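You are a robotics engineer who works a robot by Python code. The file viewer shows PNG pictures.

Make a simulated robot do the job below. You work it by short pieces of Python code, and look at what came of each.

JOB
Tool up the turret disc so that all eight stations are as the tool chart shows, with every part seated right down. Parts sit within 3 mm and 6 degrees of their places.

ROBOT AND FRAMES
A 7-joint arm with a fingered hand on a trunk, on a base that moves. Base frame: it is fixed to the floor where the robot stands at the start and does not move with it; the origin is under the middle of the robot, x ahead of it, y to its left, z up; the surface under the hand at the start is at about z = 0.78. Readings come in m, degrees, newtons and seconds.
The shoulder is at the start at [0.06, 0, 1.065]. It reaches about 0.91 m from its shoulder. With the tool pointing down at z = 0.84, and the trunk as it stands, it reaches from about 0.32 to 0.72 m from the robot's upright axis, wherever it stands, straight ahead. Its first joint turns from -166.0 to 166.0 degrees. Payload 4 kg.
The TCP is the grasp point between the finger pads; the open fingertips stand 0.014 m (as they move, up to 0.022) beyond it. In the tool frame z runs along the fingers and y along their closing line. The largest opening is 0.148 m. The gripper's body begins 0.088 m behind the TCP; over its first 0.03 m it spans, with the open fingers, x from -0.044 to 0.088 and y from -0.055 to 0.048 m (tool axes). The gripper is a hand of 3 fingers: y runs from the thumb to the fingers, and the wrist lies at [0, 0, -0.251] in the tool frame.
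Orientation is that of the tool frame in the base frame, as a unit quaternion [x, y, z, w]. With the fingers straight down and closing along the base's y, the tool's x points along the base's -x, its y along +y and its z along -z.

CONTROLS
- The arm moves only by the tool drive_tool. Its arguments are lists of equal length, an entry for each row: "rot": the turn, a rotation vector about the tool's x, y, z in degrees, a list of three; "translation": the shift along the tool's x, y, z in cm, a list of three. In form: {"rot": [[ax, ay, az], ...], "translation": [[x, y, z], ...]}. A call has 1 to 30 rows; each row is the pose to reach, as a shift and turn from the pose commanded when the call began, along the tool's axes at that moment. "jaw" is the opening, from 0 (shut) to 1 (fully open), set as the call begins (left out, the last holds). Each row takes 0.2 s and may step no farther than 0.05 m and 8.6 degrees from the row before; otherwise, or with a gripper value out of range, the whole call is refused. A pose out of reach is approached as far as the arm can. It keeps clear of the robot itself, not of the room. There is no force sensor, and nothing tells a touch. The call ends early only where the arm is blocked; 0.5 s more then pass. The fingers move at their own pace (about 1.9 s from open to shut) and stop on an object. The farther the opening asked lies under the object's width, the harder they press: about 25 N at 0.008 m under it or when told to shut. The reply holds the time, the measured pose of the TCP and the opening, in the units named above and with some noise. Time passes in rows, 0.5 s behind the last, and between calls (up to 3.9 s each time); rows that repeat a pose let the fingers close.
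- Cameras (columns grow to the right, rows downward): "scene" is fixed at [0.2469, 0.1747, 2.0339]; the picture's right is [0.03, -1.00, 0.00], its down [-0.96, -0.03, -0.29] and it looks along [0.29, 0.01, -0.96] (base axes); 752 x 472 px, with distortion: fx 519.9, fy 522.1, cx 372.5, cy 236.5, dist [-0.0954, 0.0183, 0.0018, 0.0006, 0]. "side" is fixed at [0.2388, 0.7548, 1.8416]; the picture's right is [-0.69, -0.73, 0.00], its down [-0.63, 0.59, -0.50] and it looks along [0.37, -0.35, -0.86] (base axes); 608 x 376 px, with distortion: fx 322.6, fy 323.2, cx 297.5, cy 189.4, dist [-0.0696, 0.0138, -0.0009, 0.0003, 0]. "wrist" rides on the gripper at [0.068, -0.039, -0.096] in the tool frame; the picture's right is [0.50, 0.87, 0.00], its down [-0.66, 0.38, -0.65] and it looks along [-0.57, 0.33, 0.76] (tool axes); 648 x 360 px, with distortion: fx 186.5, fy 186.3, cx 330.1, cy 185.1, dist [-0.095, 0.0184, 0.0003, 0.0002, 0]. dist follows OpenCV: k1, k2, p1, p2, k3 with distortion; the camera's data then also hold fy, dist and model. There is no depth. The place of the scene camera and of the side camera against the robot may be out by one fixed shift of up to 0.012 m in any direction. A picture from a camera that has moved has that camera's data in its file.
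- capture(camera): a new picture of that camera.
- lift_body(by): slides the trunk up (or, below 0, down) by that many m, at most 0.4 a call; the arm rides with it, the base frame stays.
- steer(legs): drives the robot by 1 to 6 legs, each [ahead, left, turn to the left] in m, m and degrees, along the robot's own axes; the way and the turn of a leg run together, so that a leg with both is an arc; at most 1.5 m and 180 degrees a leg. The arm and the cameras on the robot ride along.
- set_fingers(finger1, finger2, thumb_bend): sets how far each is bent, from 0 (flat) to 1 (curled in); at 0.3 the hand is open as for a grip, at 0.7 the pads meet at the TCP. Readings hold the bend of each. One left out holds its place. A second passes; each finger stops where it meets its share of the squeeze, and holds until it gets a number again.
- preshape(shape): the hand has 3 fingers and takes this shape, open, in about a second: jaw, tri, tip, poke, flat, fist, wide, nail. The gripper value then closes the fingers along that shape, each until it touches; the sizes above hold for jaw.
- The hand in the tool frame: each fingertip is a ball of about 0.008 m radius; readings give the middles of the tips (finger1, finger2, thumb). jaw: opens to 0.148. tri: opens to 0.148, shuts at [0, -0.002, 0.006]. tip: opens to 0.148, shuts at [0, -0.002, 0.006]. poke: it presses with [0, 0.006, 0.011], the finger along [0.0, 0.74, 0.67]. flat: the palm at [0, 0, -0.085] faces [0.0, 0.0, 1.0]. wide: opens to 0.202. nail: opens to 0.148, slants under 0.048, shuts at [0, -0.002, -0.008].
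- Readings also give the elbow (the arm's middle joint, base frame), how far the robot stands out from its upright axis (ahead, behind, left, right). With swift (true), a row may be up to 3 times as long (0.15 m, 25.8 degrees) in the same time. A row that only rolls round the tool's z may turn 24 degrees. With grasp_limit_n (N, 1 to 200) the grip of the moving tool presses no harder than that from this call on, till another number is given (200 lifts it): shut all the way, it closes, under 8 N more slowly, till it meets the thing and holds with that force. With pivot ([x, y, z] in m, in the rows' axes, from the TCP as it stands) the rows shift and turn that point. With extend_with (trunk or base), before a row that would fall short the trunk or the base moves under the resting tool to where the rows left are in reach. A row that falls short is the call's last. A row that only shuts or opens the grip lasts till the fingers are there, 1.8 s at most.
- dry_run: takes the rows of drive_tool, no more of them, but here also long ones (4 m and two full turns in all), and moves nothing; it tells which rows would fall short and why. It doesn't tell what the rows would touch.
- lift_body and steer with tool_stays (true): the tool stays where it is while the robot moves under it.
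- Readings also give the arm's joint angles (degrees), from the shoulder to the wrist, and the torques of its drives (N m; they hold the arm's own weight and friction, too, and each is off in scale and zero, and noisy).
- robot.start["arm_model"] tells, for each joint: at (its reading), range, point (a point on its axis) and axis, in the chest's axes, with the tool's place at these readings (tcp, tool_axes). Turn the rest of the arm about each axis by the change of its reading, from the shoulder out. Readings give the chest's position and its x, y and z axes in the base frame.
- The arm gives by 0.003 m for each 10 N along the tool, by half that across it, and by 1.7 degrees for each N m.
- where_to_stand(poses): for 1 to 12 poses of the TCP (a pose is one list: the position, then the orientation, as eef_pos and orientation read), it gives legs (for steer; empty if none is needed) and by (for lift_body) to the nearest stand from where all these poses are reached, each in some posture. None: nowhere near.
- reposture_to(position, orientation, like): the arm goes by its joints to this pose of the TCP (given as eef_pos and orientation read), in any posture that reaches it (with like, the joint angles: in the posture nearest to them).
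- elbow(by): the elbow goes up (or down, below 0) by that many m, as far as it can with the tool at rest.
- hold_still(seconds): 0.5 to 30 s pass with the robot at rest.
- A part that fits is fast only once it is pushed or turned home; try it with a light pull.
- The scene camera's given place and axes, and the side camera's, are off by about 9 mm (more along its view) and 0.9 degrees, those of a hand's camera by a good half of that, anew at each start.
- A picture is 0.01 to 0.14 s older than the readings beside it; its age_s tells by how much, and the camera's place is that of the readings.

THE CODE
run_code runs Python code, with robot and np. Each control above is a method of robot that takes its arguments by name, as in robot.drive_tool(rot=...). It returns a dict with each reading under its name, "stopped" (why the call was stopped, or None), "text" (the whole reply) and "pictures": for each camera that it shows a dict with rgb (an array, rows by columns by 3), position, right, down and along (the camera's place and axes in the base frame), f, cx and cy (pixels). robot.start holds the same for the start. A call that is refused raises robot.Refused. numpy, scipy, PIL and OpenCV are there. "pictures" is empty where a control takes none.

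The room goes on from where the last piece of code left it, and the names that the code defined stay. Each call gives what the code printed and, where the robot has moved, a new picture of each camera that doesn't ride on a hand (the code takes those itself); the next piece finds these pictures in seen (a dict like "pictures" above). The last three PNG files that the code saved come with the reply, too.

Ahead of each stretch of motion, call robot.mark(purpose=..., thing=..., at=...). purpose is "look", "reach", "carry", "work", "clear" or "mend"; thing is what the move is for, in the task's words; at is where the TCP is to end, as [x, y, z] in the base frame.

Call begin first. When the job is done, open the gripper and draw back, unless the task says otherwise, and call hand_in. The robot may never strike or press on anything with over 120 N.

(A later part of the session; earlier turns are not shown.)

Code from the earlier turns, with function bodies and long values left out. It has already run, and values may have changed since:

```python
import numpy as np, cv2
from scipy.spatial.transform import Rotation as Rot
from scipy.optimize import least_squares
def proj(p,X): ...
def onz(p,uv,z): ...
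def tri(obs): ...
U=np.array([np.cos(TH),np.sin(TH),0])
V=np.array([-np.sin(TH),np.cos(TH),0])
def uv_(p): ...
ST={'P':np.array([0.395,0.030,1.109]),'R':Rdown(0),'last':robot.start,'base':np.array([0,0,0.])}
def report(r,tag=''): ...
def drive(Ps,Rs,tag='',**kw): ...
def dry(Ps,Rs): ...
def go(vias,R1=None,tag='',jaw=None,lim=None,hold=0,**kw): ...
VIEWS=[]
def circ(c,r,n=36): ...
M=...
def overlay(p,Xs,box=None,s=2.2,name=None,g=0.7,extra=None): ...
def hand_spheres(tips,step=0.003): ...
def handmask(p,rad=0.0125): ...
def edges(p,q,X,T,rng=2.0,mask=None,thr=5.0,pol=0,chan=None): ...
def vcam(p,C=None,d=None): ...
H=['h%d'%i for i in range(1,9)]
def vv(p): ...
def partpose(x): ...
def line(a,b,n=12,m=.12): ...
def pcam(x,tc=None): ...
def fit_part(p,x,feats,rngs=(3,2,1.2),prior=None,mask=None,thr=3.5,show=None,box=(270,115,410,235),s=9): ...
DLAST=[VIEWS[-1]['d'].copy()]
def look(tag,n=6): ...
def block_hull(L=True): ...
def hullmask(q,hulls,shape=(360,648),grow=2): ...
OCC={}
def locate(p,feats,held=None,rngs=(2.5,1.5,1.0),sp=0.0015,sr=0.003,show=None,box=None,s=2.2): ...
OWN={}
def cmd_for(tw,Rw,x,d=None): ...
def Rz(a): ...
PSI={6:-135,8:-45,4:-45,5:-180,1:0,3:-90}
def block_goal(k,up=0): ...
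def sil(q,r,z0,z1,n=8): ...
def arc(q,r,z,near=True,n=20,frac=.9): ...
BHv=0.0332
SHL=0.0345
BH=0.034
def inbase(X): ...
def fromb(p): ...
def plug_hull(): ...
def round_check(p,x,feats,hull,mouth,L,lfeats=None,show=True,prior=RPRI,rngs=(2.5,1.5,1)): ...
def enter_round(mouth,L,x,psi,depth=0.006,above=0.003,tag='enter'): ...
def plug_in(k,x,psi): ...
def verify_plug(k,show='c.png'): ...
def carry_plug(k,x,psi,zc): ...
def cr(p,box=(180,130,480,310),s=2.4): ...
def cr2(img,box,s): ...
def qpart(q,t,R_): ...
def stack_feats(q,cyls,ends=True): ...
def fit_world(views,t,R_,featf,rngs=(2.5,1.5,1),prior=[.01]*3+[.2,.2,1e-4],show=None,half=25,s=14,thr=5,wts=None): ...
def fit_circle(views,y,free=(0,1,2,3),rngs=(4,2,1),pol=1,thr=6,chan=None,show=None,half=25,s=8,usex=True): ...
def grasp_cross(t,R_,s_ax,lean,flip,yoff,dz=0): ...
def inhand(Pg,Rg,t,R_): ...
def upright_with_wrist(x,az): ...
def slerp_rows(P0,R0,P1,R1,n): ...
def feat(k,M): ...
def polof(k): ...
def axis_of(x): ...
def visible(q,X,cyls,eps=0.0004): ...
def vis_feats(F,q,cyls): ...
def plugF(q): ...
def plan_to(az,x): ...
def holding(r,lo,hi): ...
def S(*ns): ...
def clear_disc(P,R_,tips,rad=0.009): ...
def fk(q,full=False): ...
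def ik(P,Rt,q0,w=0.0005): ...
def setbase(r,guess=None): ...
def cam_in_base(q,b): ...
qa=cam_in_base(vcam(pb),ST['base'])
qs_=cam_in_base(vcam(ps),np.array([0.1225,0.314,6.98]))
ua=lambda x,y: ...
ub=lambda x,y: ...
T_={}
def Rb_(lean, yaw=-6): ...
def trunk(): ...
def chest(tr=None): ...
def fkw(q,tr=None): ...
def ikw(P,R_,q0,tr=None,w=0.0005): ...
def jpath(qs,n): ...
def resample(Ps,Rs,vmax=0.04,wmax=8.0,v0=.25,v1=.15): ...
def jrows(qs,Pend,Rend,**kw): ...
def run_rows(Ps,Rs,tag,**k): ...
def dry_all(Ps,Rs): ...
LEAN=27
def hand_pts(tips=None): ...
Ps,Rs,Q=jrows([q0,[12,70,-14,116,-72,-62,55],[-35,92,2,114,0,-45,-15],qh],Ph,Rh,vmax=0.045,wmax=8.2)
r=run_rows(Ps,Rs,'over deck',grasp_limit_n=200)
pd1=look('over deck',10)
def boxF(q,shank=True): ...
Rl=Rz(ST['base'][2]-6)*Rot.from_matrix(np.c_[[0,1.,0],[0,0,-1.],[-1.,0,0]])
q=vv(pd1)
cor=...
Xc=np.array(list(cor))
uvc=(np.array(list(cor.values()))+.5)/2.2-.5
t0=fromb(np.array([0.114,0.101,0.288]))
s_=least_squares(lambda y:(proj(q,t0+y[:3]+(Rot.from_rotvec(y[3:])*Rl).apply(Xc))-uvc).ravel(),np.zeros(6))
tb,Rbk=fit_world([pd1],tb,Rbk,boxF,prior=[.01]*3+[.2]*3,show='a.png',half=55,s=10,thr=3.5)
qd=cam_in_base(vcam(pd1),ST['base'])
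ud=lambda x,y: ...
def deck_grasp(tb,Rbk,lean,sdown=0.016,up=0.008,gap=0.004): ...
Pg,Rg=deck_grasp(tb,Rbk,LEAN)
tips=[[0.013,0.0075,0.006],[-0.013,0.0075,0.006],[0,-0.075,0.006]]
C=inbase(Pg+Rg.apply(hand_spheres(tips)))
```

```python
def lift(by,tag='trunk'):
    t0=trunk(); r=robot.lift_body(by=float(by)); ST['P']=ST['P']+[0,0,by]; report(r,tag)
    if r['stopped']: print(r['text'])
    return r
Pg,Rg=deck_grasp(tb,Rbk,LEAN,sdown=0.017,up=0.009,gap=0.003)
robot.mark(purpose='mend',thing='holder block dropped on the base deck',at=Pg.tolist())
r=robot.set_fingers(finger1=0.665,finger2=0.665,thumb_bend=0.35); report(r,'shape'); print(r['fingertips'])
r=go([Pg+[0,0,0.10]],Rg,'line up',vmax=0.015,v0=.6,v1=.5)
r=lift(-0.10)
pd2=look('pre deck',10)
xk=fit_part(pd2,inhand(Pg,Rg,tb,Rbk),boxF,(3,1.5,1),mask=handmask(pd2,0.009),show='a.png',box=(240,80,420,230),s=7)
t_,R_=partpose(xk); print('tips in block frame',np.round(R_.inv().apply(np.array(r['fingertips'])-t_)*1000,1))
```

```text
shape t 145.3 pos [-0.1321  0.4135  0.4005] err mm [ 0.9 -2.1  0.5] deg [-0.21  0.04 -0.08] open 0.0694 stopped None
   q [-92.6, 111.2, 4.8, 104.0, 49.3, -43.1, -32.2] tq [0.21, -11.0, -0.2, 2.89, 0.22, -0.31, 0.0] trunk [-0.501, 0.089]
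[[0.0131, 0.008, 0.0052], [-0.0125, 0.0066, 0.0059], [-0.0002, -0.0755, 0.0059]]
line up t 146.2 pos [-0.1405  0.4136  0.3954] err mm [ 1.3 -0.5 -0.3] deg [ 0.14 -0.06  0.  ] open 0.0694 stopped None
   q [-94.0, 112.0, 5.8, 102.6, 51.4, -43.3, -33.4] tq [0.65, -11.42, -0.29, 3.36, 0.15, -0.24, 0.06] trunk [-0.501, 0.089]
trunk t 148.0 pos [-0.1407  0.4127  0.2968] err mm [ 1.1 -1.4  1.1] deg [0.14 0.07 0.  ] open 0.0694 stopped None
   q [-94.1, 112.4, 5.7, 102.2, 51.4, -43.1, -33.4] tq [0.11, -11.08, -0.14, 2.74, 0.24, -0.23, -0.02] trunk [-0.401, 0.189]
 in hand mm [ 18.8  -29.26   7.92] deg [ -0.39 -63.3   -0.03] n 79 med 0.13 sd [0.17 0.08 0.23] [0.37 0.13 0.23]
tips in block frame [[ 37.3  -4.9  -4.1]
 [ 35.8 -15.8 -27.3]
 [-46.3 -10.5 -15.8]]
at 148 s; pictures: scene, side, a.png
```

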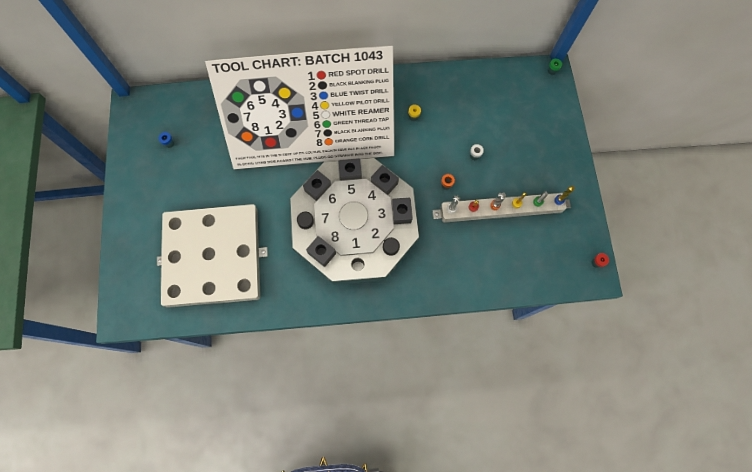

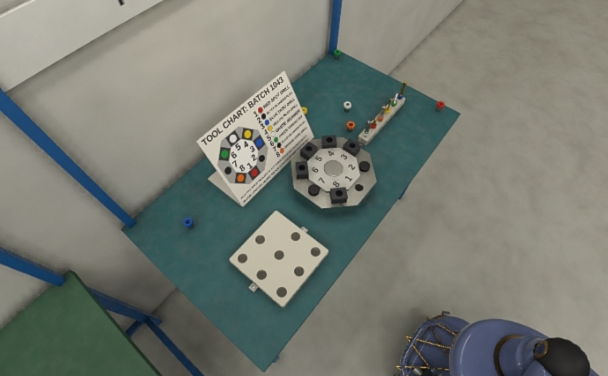

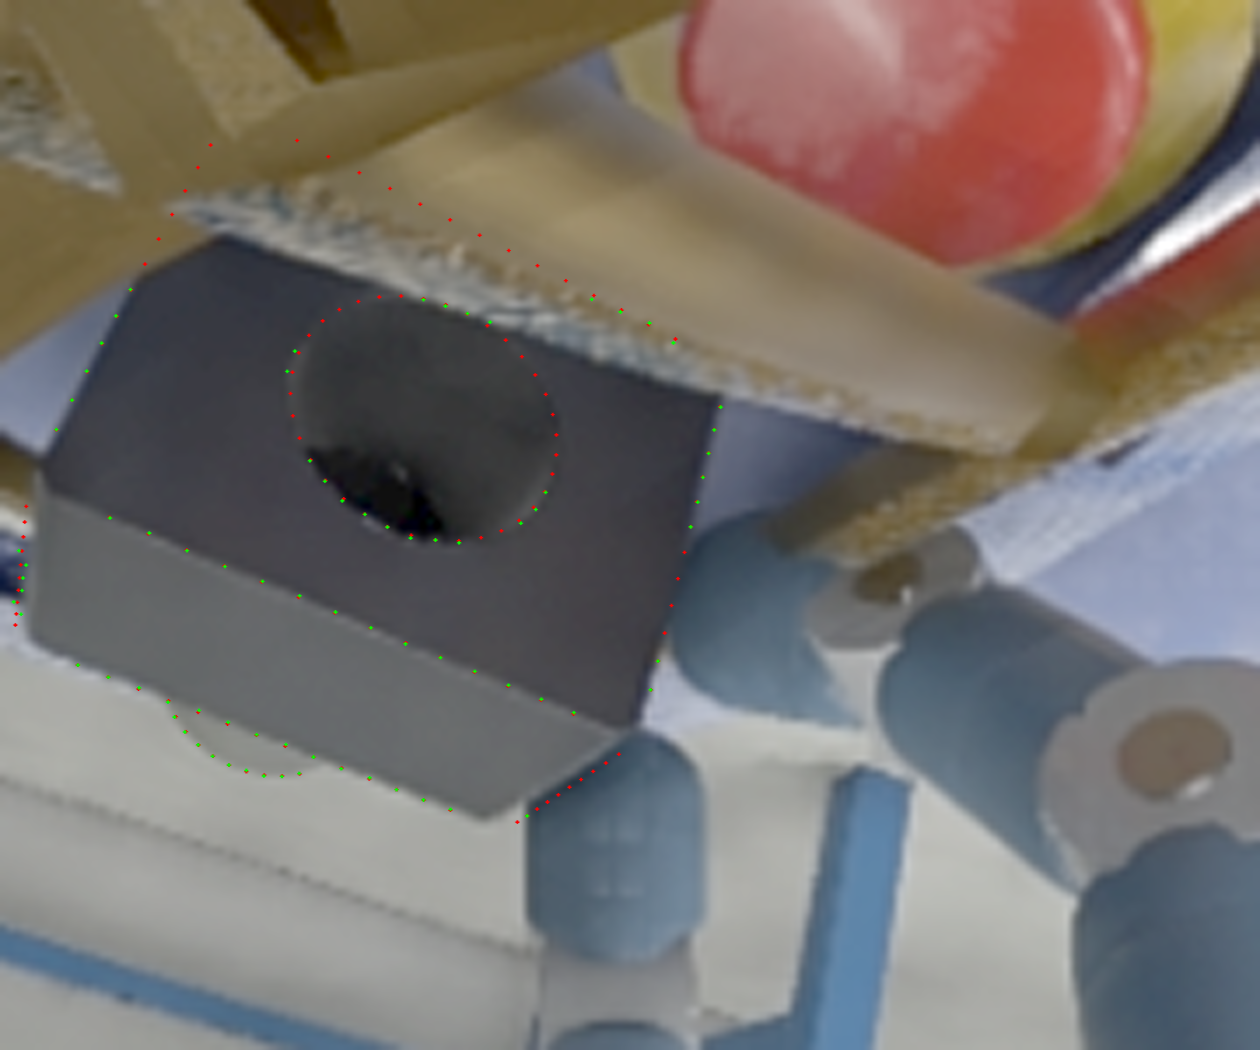

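```python
r=robot.set_fingers(finger1=0.69,finger2=0.69,thumb_bend=0.56); report(r,'grip'); print(r['fingertips'],r['bend'])
p=look('held deck',6)
xk=fit_part(p,xk+[0,0.003,0,0,0,0],boxF,(4,2,1),mask=handmask(p,0.009),show='a.png',box=(240,80,420,230),s=7)
t_,R_=partpose(xk); print('tips in block frame',np.round(R_.inv().apply(np.array(r['fingertips'])-t_)*1000,1))
```

```text
grip t 149.2 pos [-0.1398  0.4119  0.296 ] err mm [ 2.  -2.2  0.3] deg [-0.17  0.07 -0.19] open 0.0493 stopped None
   q [-94.1, 112.5, 5.7, 102.0, 51.5, -42.9, -33.4] tq [0.43, -13.38, -0.49, 1.73, -0.09, -0.84, -0.03] trunk [-0.401, 0.189]
[[0.0083, 0.0093, 0.0072], [-0.0082, 0.0091, 0.0072], [-0.0002, -0.0539, 0.008]] [0.68, 0.67, 0.49]
 in hand mm [ 19.46 -23.87   5.63] deg [ -0.05 -63.16   0.42] n 62 med 0.13 sd [0.24 0.16 0.31] [0.41 0.13 0.29]
tips in block frame [[ 33.2  -3.4 -10.6]
 [ 33.1 -10.9 -25.3]
 [-29.9  -7.  -18.7]]
at 149 s; pictures: scene, side, a.png
```

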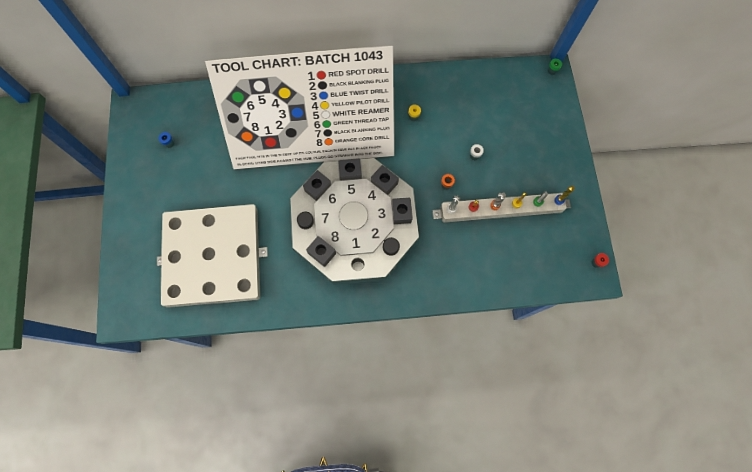

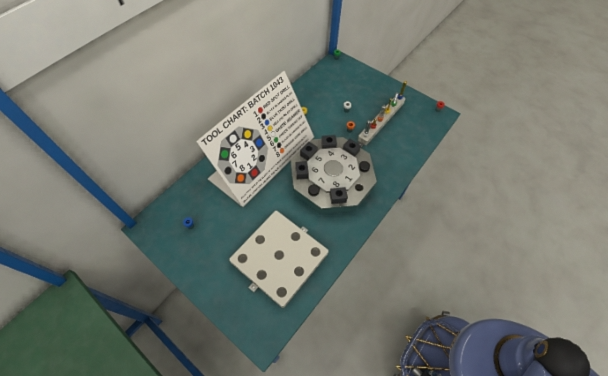

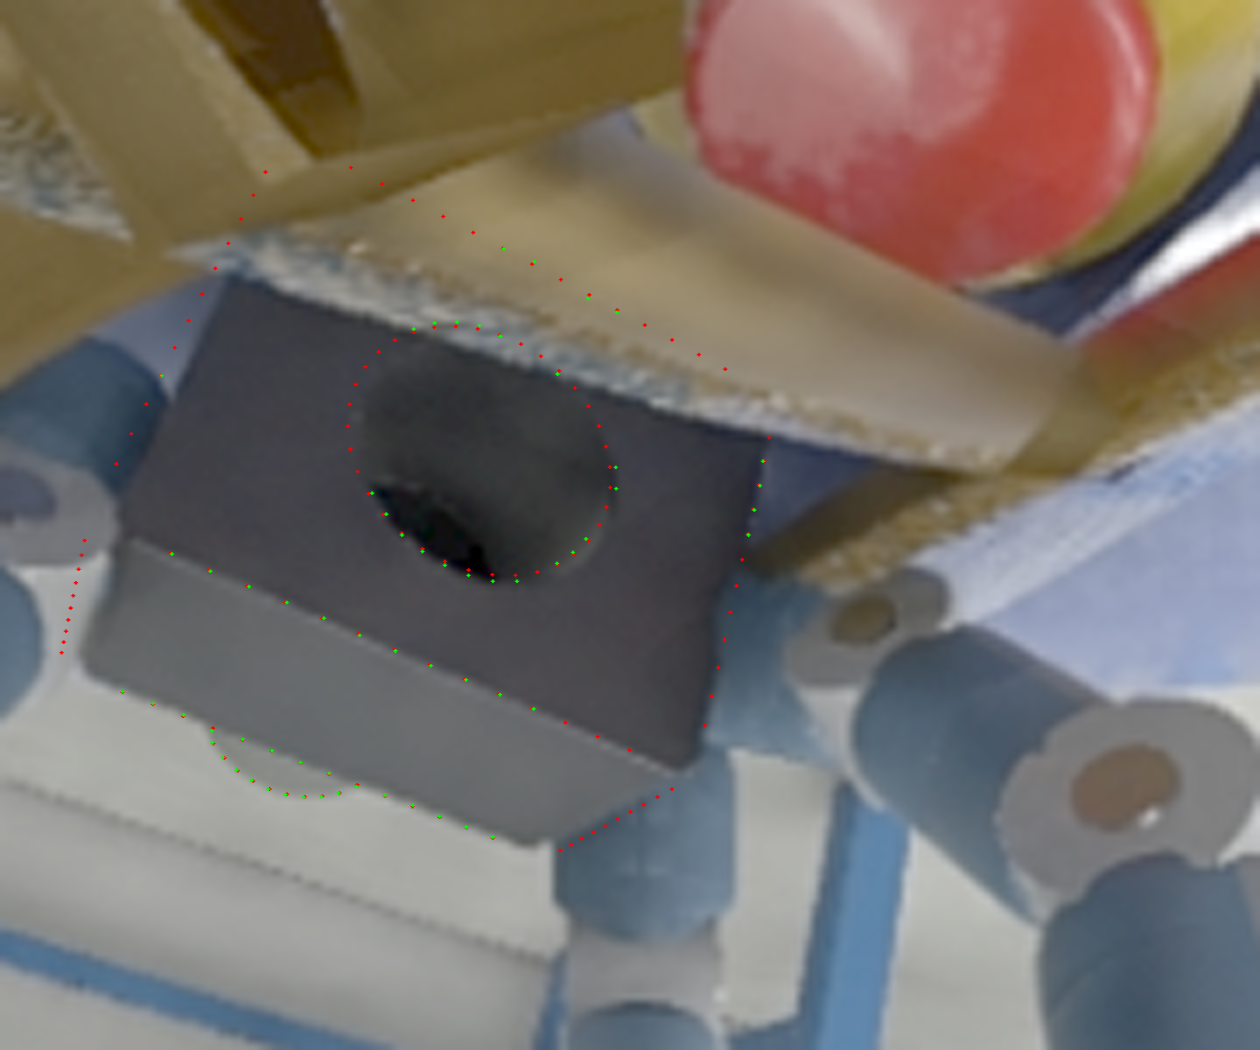

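```python
robot.mark(purpose='mend',thing='holder block for station 1',at=(ST['P']+[0,0,0.10]).tolist())
r=lift(0.03); print(r['fingertips'],r['bend'])
p=look('lifted deck',8)
xk=fit_part(p,xk,boxF,(4,2,1),mask=handmask(p,0.009),show='a.png',box=(240,80,420,230),s=7)
t_,R_=partpose(xk); print('tips in block frame',np.round(R_.inv().apply(np.array(r['fingertips'])-t_)*1000,1))
```

```text
trunk t 150.2 pos [-0.1412  0.4134  0.3248] err mm [ 0.6 -0.7 -0.9] deg [ 0.27  0.3  -0.08] open 0.0494 stopped None
   q [-93.8, 112.5, 5.8, 102.2, 50.8, -43.5, -33.1] tq [0.82, -12.26, -0.97, 4.41, 0.64, -0.6, -0.02] trunk [-0.431, 0.159]
[[0.0073, 0.0087, 0.0064], [-0.0082, 0.0091, 0.0072], [-0.0002, -0.0539, 0.008]] [0.68, 0.67, 0.49]
 in hand mm [ 18.39 -22.76   6.61] deg [  0.77 -60.43   0.13] n 99 med 0.14 sd [0.12 0.07 0.18] [0.44 0.14 0.22]
tips in block frame [[ 31.6  -5.8  -9.2]
 [ 32.1 -12.8 -23. ]
 [-31.   -7.8 -17.2]]
at 150 s; pictures: scene, side, a.png
```

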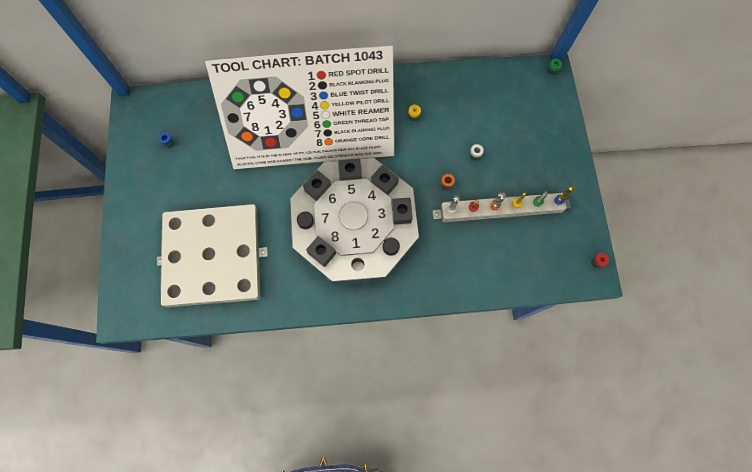

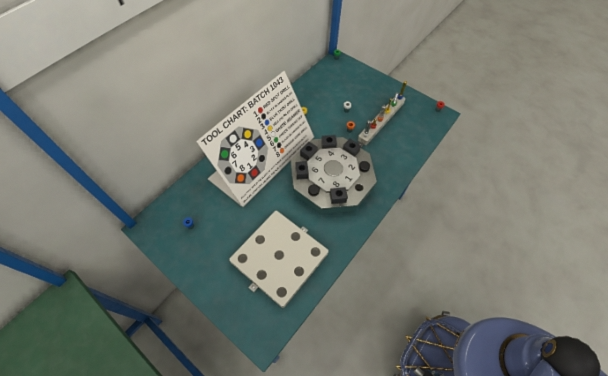

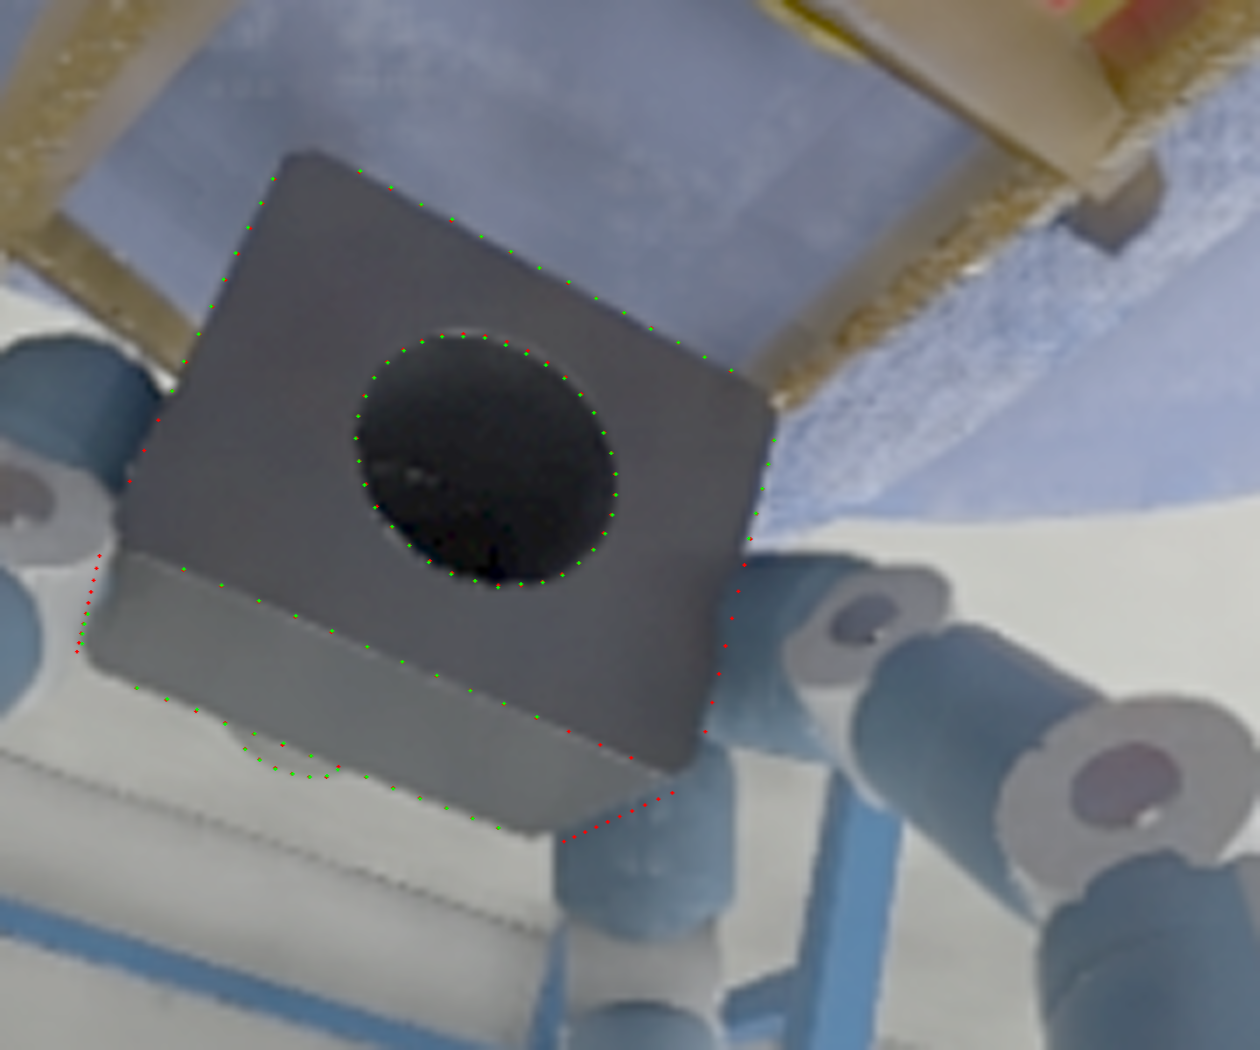

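```python
r=lift(0.07); holding(r,0.046,0.053)
def goal1(up): 
    t,Rg_=block_goal(1,up); 
    # the hand comes from outside: part's -y face is toward the wrist
    if Rg_.apply([0,1.,0])@U<0: Rg_=Rg_*Rz(180)
    return t,Rg_
DLAST[0]=np.zeros(6)
Pf,Rf=cmd_for(*goal1(SHL+0.012),xk); print(uv_(Pf),np.round(Rf.as_matrix(),2))
q0=np.array(r['joint angles'])
qf,e_=ikw(Pf,Rf,[15,45,5,85,-30,-30,120]); print(np.round(qf),e_)
Pv=Pf-0.10*U+[0,0,0.035]; qv,e_=ikw(Pv,Rf,[15,35,5,105,-30,-30,120]); print(np.round(qv),e_)
Ps,Rs,Q=jrows([q0,[-55,98,4,112,32,-48,-2],[-12,55,2,128,5,-48,62],qv,qf],Pf,Rf,vmax=0.036,wmax=6.5,v0=.2,v1=.15)
print(len(Ps)); print(dry_all(Ps,Rs))
t_,R_=partpose(xk); HP=np.vstack([hand_pts()]+[t_+R_.apply(h) for h in block_hull()])
for P_,Rr in list(zip(Ps,Rs))[::3]:
    X=P_+Rr.apply(HP); m=X@U>0.38
    print(np.round(uv_(P_),3),'maxu %.3f'%(X@U).max(),'minz over bench',np.round(X[m,2].min(),3) if m.any() else None,'y_z %.2f'%Rr.apply([0,1,0])[2],'robot',np.round(inbase(P_)[0],2))
```

```text
trunk t 151.7 pos [-0.1404  0.412   0.3949] err mm [ 1.4 -2.1 -0.8] deg [-0.2   0.07 -0.08] open 0.0494 stopped None
   q [-93.9, 112.4, 5.8, 102.1, 51.6, -43.1, -33.8] tq [0.72, -12.39, -0.62, 4.45, 0.63, -0.74, 0.0] trunk [-0.501, 0.089]
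[0.5255 0.11   0.9128] [[ 0.49  0.12  0.86]
 [ 0.07 -0.99  0.1 ]
 [ 0.87  0.01 -0.49]]
[ 22.  47.   1.  94. -43. -27. 118.] 1.919287175115377e-06
[ 25.  33.  -2. 116. -43. -35. 114.] 1.6376970243999613e-06
40
every row is in reach
[-0.085  0.43   0.397] maxu -0.032 minz over bench None y_z 0.01 robot [0.13 0.13 0.4 ]
[-0.053  0.445  0.411] maxu -0.006 minz over bench None y_z 0.12 robot [0.17 0.15 0.41]
[-0.009  0.461  0.432] maxu 0.029 minz over bench None y_z 0.24 robot [0.21 0.16 0.43]
[0.041 0.471 0.459] maxu 0.068 minz over bench None y_z 0.34 robot [0.26 0.17 0.46]
[0.098 0.478 0.499] maxu 0.119 minz over bench None y_z 0.41 robot [0.32 0.18 0.5 ]
[0.161 0.477 0.553] maxu 0.184 minz over bench None y_z 0.45 robot [0.38 0.18 0.55]
[0.224 0.462 0.617] maxu 0.253 minz over bench None y_z 0.44 robot [0.44 0.17 0.62]
[0.287 0.431 0.686] maxu 0.321 minz over bench None y_z 0.38 robot [0.51 0.14 0.69]
[0.347 0.378 0.754] maxu 0.385 minz over bench 0.726 y_z 0.25 robot [0.57 0.08 0.75]
[0.39  0.307 0.819] maxu 0.429 minz over bench 0.757 y_z 0.13 robot [0.61 0.01 0.82]
[0.411 0.223 0.879] maxu 0.449 minz over bench 0.821 y_z 0.04 robot [ 0.63 -0.07  0.88]
[0.417 0.132 0.932] maxu 0.455 minz over bench 0.876 y_z 0.01 robot [ 0.64 -0.16  0.93]
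[0.487 0.1   0.934] maxu 0.526 minz over bench 0.878 y_z 0.01 robot [ 0.71 -0.2   0.93]
[0.525 0.11  0.913] maxu 0.563 minz over bench 0.857 y_z 0.01 robot [ 0.74 -0.19  0.91]
at 152 s; pictures: scene, side
```

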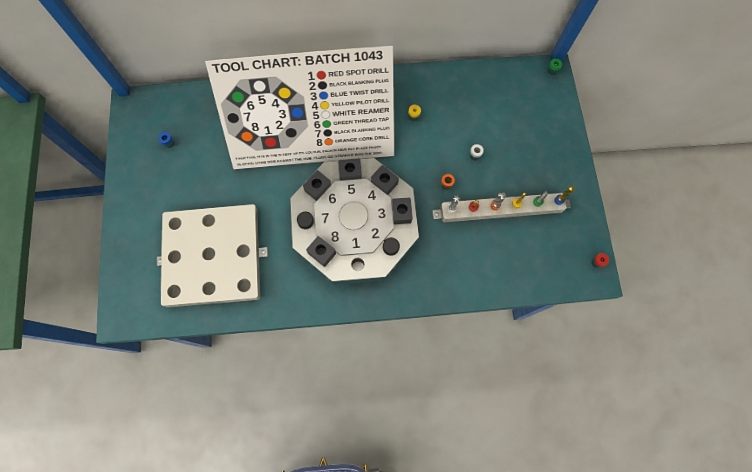

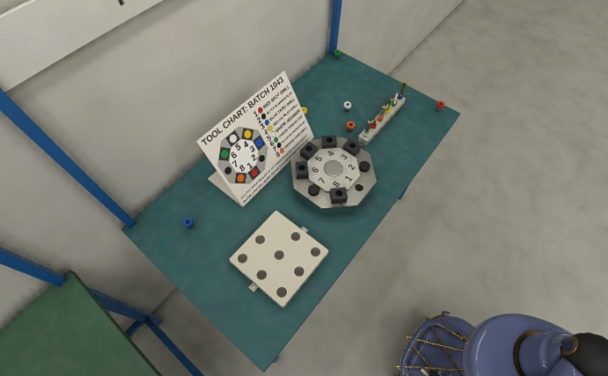

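```python
Pv=Pf-0.085*U+[0,0,0.045]+0.02*V; qv,e_=ikw(Pv,Rf,[15,35,5,105,-30,-30,120]); print(np.round(qv),e_)
Ps,Rs,Q=jrows([q0,[-66,96,4,112,38,-46,-8],[-42,58,3,124,24,-50,32],[-12,29,1,129,-4,-47,76],qv,qf],Pf,Rf,vmax=0.038,wmax=6.5,v0=.2,v1=.15)
print(len(Ps)); print(dry_all(Ps,Rs))
for P_,Rr in list(zip(Ps,Rs))[::2]:
    X=P_+Rr.apply(HP); m=X@U>0.38
    print(np.round(uv_(P_),3),'maxu %.3f'%(X@U).max(),'maxv %.3f'%(X@V).max(),'minz over bench',np.round(X[m,2].min(),3) if m.any() else None,'y_z %.2f'%Rr.apply([0,1,0])[2],'wrist',np.round(inbase(P_+Rr.apply([0,0,-.25]))[0],2))
```

```text
[ 22.  32.  -2. 115. -40. -32. 114.] 1.164868293947592e-06
40
every row is in reach
[-0.086  0.431  0.398] maxu -0.032 maxv 0.498 minz over bench None y_z 0.01 wrist [0.02 0.15 0.62]
[-0.067  0.447  0.411] maxu -0.017 maxv 0.527 minz over bench None y_z 0.08 wrist [0.04 0.16 0.64]
[-0.037  0.469  0.43 ] maxu 0.007 maxv 0.561 minz over bench None y_z 0.18 wrist [0.08 0.18 0.66]
[-0.002  0.493  0.455] maxu 0.036 maxv 0.590 minz over bench None y_z 0.28 wrist [0.11 0.2  0.68]
[0.038 0.521 0.488] maxu 0.071 maxv 0.618 minz over bench None y_z 0.38 wrist [0.15 0.21 0.71]
[0.085 0.552 0.532] maxu 0.113 maxv 0.642 minz over bench None y_z 0.48 wrist [0.18 0.23 0.75]
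[0.134 0.578 0.583] maxu 0.161 maxv 0.657 minz over bench None y_z 0.56 wrist [0.22 0.24 0.79]
[0.182 0.595 0.64 ] maxu 0.211 maxv 0.664 minz over bench None y_z 0.61 wrist [0.25 0.24 0.83]
[0.23  0.599 0.698] maxu 0.262 maxv 0.673 minz over bench None y_z 0.62 wrist [0.28 0.24 0.87]
[0.278 0.589 0.756] maxu 0.312 maxv 0.664 minz over bench None y_z 0.58 wrist [0.32 0.22 0.91]
[0.32  0.573 0.817] maxu 0.356 maxv 0.645 minz over bench None y_z 0.53 wrist [0.34 0.2  0.96]
[0.355 0.546 0.879] maxu 0.393 maxv 0.614 minz over bench 0.817 y_z 0.46 wrist [0.37 0.17 1.  ]
[0.385 0.506 0.936] maxu 0.424 maxv 0.570 minz over bench 0.871 y_z 0.37 wrist [0.39 0.14 1.03]
[0.407 0.443 0.967] maxu 0.447 maxv 0.506 minz over bench 0.906 y_z 0.25 wrist [0.4  0.08 1.06]
[0.421 0.369 0.961] maxu 0.461 maxv 0.429 minz over bench 0.902 y_z 0.14 wrist [0.42 0.02 1.06]
[0.428 0.293 0.956] maxu 0.468 maxv 0.351 minz over bench 0.899 y_z 0.07 wrist [ 0.42 -0.04  1.06]
[0.43  0.218 0.953] maxu 0.468 maxv 0.276 minz over bench 0.896 y_z 0.03 wrist [ 0.43 -0.1   1.07]
[0.433 0.142 0.954] maxu 0.471 maxv 0.203 minz over bench 0.898 y_z 0.01 wrist [ 0.43 -0.15  1.08]
[0.486 0.117 0.94 ] maxu 0.523 maxv 0.179 minz over bench 0.884 y_z 0.01 wrist [ 0.49 -0.18  1.06]
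[0.518 0.112 0.918] maxu 0.555 maxv 0.173 minz over bench 0.862 y_z 0.01 wrist [ 0.52 -0.18  1.04]
at 152 s; pictures: scene, side
```

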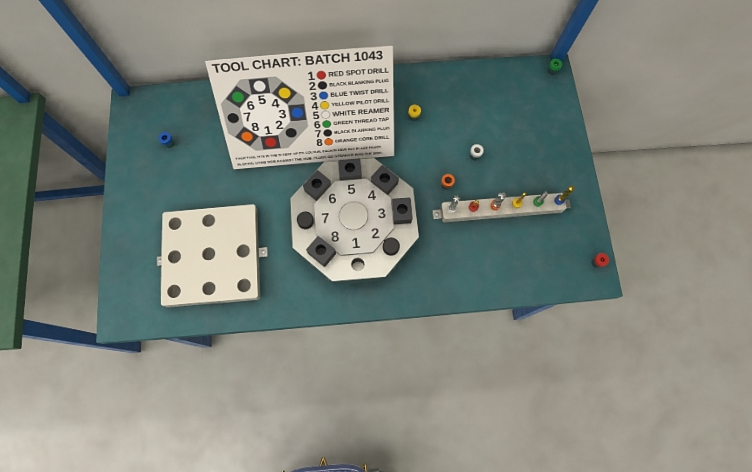

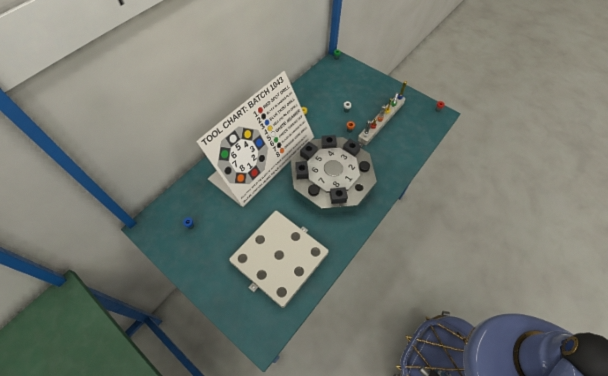

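```python
Pf2=Pf+[0,0,0.013]; qf2,_=ikw(Pf2,Rf,qf)
Ps,Rs,Q=jrows([q0,[-66,96,4,112,38,-46,-8],[-42,57,3,125,24,-50,32],[-10,29,1,128,-6,-46,78],qv,qf2],Pf2,Rf,vmax=0.0495,wmax=8.4,v0=.3,v1=.2)
print(len(Ps)); t=dry_all(Ps,Rs); print(t)
if len(Ps)>30:
    Ps,Rs,Q=jrows([q0,[-66,96,4,112,38,-46,-8],[-42,57,3,125,24,-50,32],[-10,29,1,128,-6,-46,78],qv],Pv,Rf,vmax=0.049,wmax=8.4,v0=.3,v1=.2); print('to the via only',len(Ps)); t=dry_all(Ps,Rs)
d=[]
for P_,Rr in zip(Ps,Rs):
    X=P_+Rr.apply(HP); d.append(np.hypot(np.maximum(0.418-X@U,0),np.maximum(X[:,2]-0.785,0)).min())
print('bench clearance',min(d))
if t.startswith('every') and min(d)>0.035 and len(Ps)<=30:
    robot.mark(purpose='carry',thing='holder block for station 1',at=(Pf-[0,0,0.047]).tolist())
    r=drive(Ps,Rs,'over 1'); print(r['fingertips']); holding(r,0.046,0.053)
    p=look('over 1',8)
    xk=fit_part(p,xk,boxF,(5,3,1.5,1),mask=handmask(p,0.009),show='a.png',box=(240,80,420,230),s=7)
    locate(p,H+['oct','hub'],held=hullmask(pcam(xk),block_hull()),rngs=(5,3,1.5,1),sp=0.004,sr=0.006,show='b.png'); p['occ']=dict(OCC)
```

```text
31
every row is in reach
to the via only 30
bench clearance 0.046622132003525586
over 1 t 158.2 pos [0.4238 0.1803 0.9565] err mm [ 2.8 -3.1 -1.3] deg [-0.28 -0.02 -0.33] open 0.0489 stopped None
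   q [39.5, 33.2, 19.4, 115.1, -31.6, -26.2, 97.2] tq [0.12, -19.09, 2.17, -7.05, 0.22, -2.68, 0.2] trunk [-0.501, 0.089]
[[0.0062, 0.0088, 0.0058], [-0.0087, 0.008, 0.0058], [-0.001, -0.0544, 0.0076]]
 in hand mm [ 18.01 -23.45   8.46] deg [  1.35 -66.39   0.71] n 101 med 0.12 sd [0.12 0.06 0.19] [0.4  0.16 0.25]
 hand off mm [ 1.42 -4.82 -0.57] deg [-0.19  0.09 -0.18] n 39 med 0.07 sd [0.39 0.87 0.85] [0.14 0.16 0.19]
at 158 s; pictures: scene, side, a.png, b.png
```

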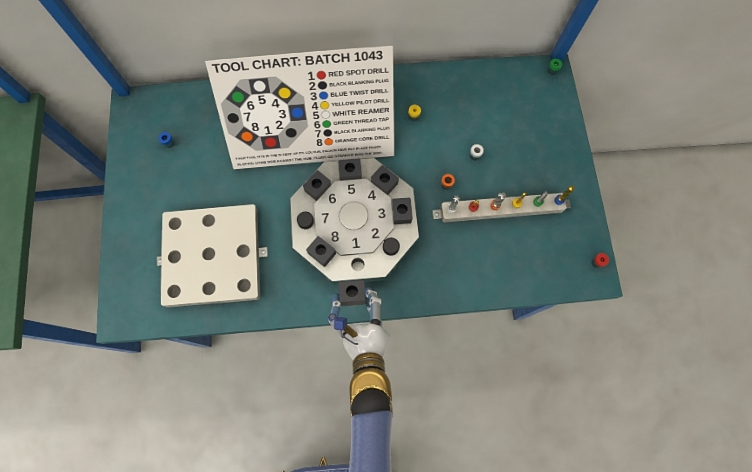

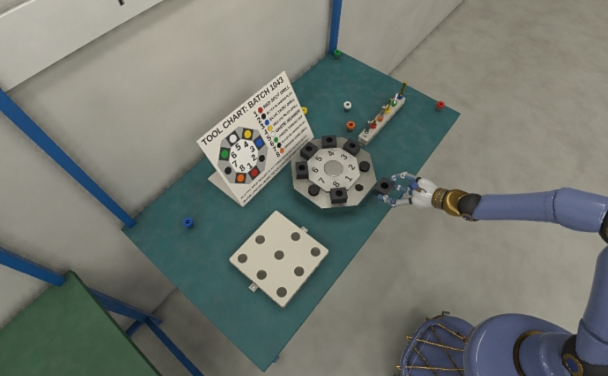

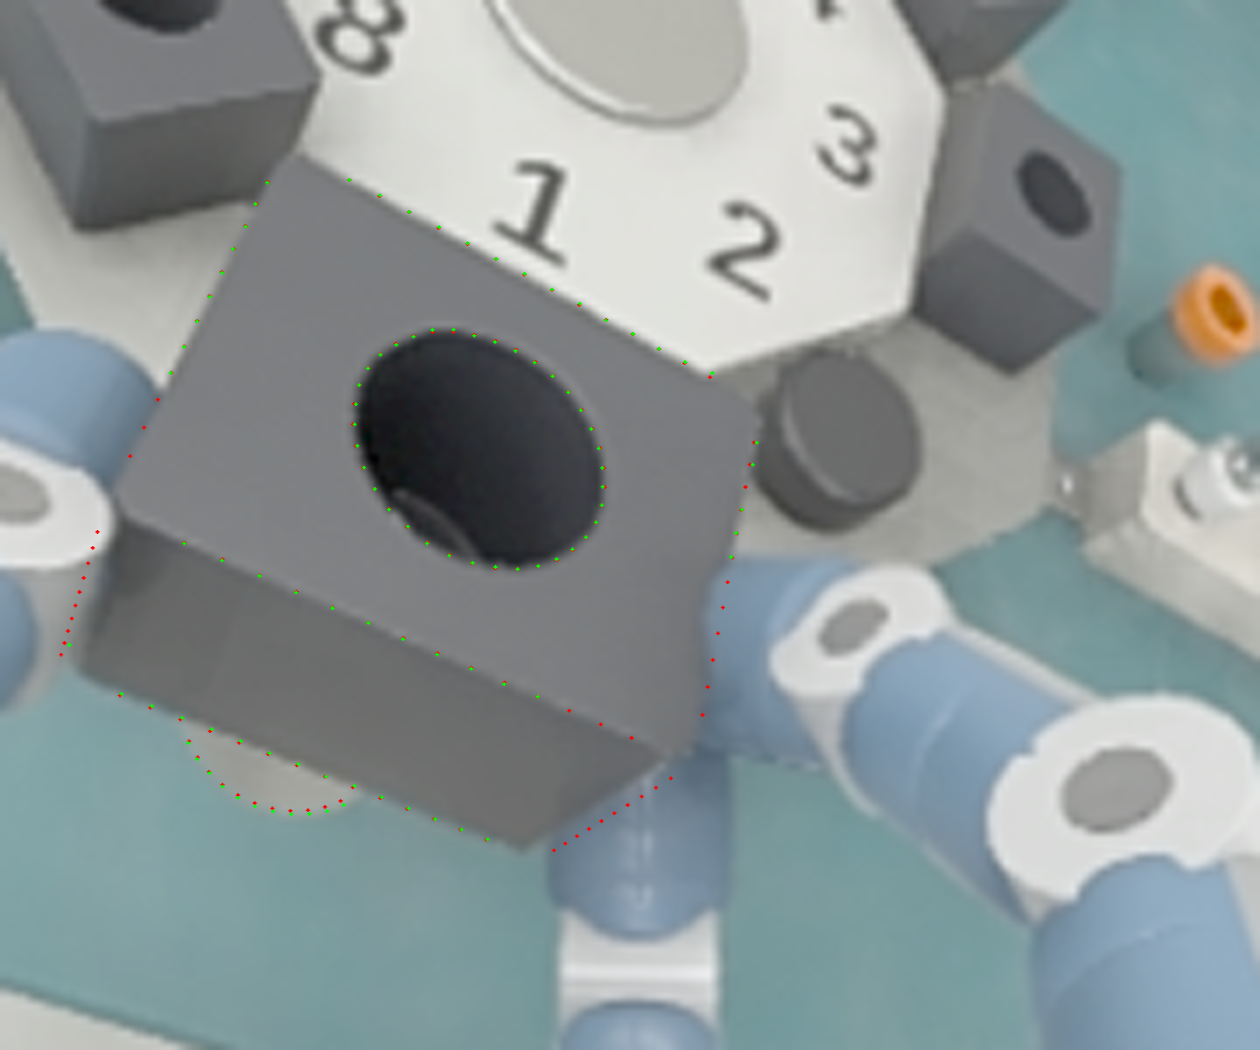

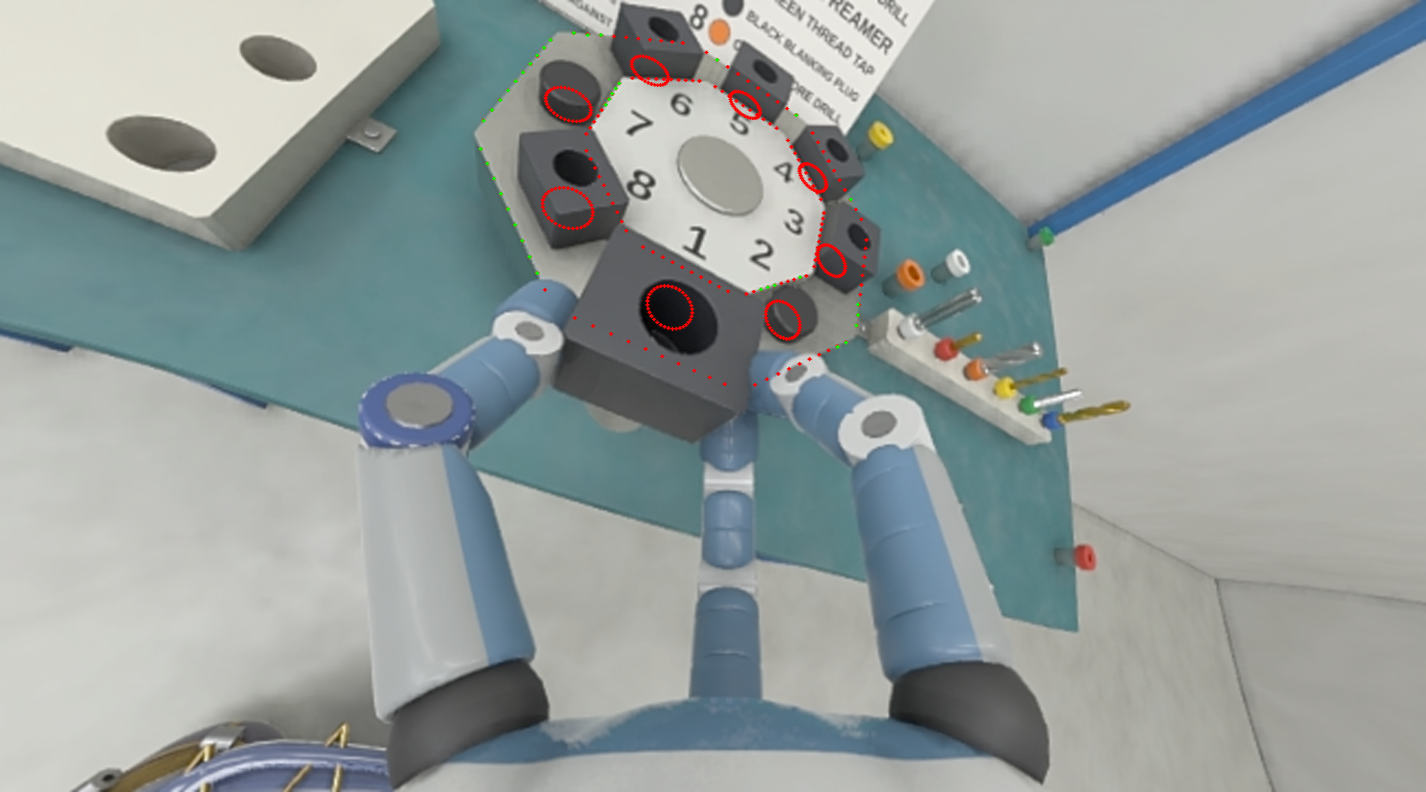

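```python
print(OWN,H); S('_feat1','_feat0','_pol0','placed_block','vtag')
BP={}
def btop(t,yaw,which):
    R_=Rz(yaw); a,b=0.0269,0.0219
    if which=='bore': X,T=circ([0,0,0],0.0124,40)
    else:
        L=[line([-a,-b,0],[a,-b,0],9,.14),line([a,-b,0],[a,b,0],8,.16),line([a,b,0],[-a,b,0],9,.14),line([-a,b,0],[-a,-b,0],8,.16)]; X=np.vstack([l[0] for l in L]); T=np.vstack([l[1] for l in L])
    return t+R_.apply(X),R_.apply(T)
def vmask(p,q,own=()):
    m=handmask(p,0.0125)
    if 'xmask' in p: m=m|p['xmask']
    for o,h in p.get('occ',{}).items():
        if o in own or o=='hub': continue
        if np.linalg.norm(h[0].mean(0)-q['position'])<np.linalg.norm(OCC[own[0]][0].mean(0)-q['position']): m=m|hullmask(q,h,grow=1)
    return m
def fit_block(k,views):
    t0,Rk=block_goal(k); yaw0=M['dth']+PSI[k]+90; y=np.zeros(4); qs=[vcam(p) for p in views]; mk=[vmask(p,q,('B%d'%k,)) for p,q in zip(views,qs)]
    for rng in (2,1.2,1):
        E=[(q,w,edges(p,q,*btop(t0+y[:3],yaw0+y[3],w),rng,m,thr=5,pol=1 if w=='bore' else 0)) for p,q,m in zip(views,qs,mk) for w in('bore','rect')]
        def res(y): return np.concatenate([((proj(q,btop(t0+y[:3],yaw0+y[3],w)[0][I])-Q)*N).sum(1) for q,w,(I,Q,N) in E if len(I)])
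        s_=least_squares(res,y,loss='cauchy',f_scale=.3,x_scale=[.001]*3+[1]); y=s_.x
    print(k,len(views),'off mm',np.round(y[:3]*1000,2),'yaw',round(y[3],2),'n',len(s_.fun),'med %.2f'%np.median(abs(s_.fun)))
    BP[k]=(t0+y[:3],yaw0+y[3])
for k in (6,4,5,3,8):
    fit_block(k,[p for p in VIEWS if 'B%d'%k in p.get('occ',{}) and 'feats' in p and p['tag']!='over 1' and 'hub' in p['feats']])
```

```text
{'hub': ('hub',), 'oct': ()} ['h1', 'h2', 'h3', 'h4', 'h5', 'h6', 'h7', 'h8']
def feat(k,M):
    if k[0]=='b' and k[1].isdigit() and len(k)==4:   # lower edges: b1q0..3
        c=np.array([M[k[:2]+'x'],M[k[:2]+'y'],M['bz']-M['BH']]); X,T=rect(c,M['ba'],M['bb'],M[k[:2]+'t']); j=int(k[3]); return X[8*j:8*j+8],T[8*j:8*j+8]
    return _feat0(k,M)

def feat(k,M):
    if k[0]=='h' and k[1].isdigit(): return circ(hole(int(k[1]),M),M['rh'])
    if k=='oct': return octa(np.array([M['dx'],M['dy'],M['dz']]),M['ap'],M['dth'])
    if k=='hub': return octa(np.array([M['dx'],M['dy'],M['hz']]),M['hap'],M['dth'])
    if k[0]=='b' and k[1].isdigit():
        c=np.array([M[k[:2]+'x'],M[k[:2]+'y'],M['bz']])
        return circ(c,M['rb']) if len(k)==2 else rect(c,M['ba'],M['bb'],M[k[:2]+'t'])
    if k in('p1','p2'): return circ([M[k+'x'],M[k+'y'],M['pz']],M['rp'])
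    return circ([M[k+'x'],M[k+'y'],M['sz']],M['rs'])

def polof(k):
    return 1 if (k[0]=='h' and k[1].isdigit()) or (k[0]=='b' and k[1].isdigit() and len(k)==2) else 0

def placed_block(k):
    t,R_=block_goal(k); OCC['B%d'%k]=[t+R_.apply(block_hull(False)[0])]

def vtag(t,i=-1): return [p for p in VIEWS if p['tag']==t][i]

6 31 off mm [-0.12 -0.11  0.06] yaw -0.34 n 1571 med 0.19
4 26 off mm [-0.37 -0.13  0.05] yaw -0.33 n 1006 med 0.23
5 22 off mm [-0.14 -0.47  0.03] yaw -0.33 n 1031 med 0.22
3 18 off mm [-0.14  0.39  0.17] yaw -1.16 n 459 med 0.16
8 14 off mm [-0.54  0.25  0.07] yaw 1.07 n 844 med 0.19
at 158 s; pictures: none, as the robot has not moved
```

```python
LM={}
_feat2=feat; _pol2=polof
def feat(k,M): return LM[k][:2] if k in LM else _feat2(k,M)
def polof(k): return LM[k][2] if k in LM else _pol2(k)
def reg_block(k):
    LM['k%d'%k]=(*btop(*BP[k],'bore'),1); LM['k%dr'%k]=(*btop(*BP[k],'rect'),0)
    OWN['k%d'%k]=OWN['k%dr'%k]=('B%d'%k,'hub')
for k in BP: reg_block(k)
def DF(): return ['oct','hub']+[k for k in LM if k[0]=='k']+(['h1'] if 'B1' not in OCC else [])
p=VIEWS[-1]
locate(p,DF()+['t2','t1'],held=hullmask(pcam(xk),block_hull()),rngs=(2.5,1.5,1),sp=0.004,sr=0.006,show='b.png')
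Ph_,Rh_=cmd_for(*goal1(SHL+0.008),xk); print(uv_(Ph_),np.degrees((Rh_*ST['R'].inv()).as_rotvec()))
tips=ST['last']['fingertips']
for up in (0.012,0.008,0.004,0.0):
    Pq,Rq=cmd_for(*goal1(up),xk,np.zeros(6)); print(up,clear_disc(Pq,Rq,tips))
print(dry([Ph_,Ph_-[0,0,0.043]],[Rh_]*2))
```

```text
hand off mm [ 0.76 -3.86 -0.43] deg [-0.33 -0.01 -0.37] n 483 med 0.14 sd [0.15 0.18 0.19] [0.03 0.04 0.03]
[0.5251 0.113  0.9091] [ 0.3371 -6.0048  0.5892]
0.012 {'hub': np.float64(27.7), 'disc': np.float64(6.2), 'B3': np.float64(104.6), 'B4': np.float64(167.5), 'B5': np.float64(204.7), 'B6': np.float64(170.3), 'B8': np.float64(30.3)}
0.008 {'hub': np.float64(26.0), 'disc': np.float64(2.2), 'B3': np.float64(104.5), 'B4': np.float64(167.4), 'B5': np.float64(204.7), 'B6': np.float64(170.3), 'B8': np.float64(30.3)}
0.004 {'hub': np.float64(24.7), 'disc': np.float64(-1.8), 'B3': np.float64(104.4), 'B4': np.float64(167.4), 'B5': np.float64(204.6), 'B6': np.float64(170.3), 'B8': np.float64(30.3)}
0.0 {'hub': np.float64(23.6), 'disc': np.float64(-5.6), 'B3': np.float64(104.4), 'B4': np.float64(167.4), 'B5': np.float64(204.6), 'B6': np.float64(170.3), 'B8': np.float64(30.3)}
every row is in reach
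fingertips at the last pose, as now bent (base frame): [[0.518, 0.168, 0.87], [0.511, 0.167, 0.855], [0.509, 0.231, 0.862]]
at 158 s; pictures: scene, side, b.png
```

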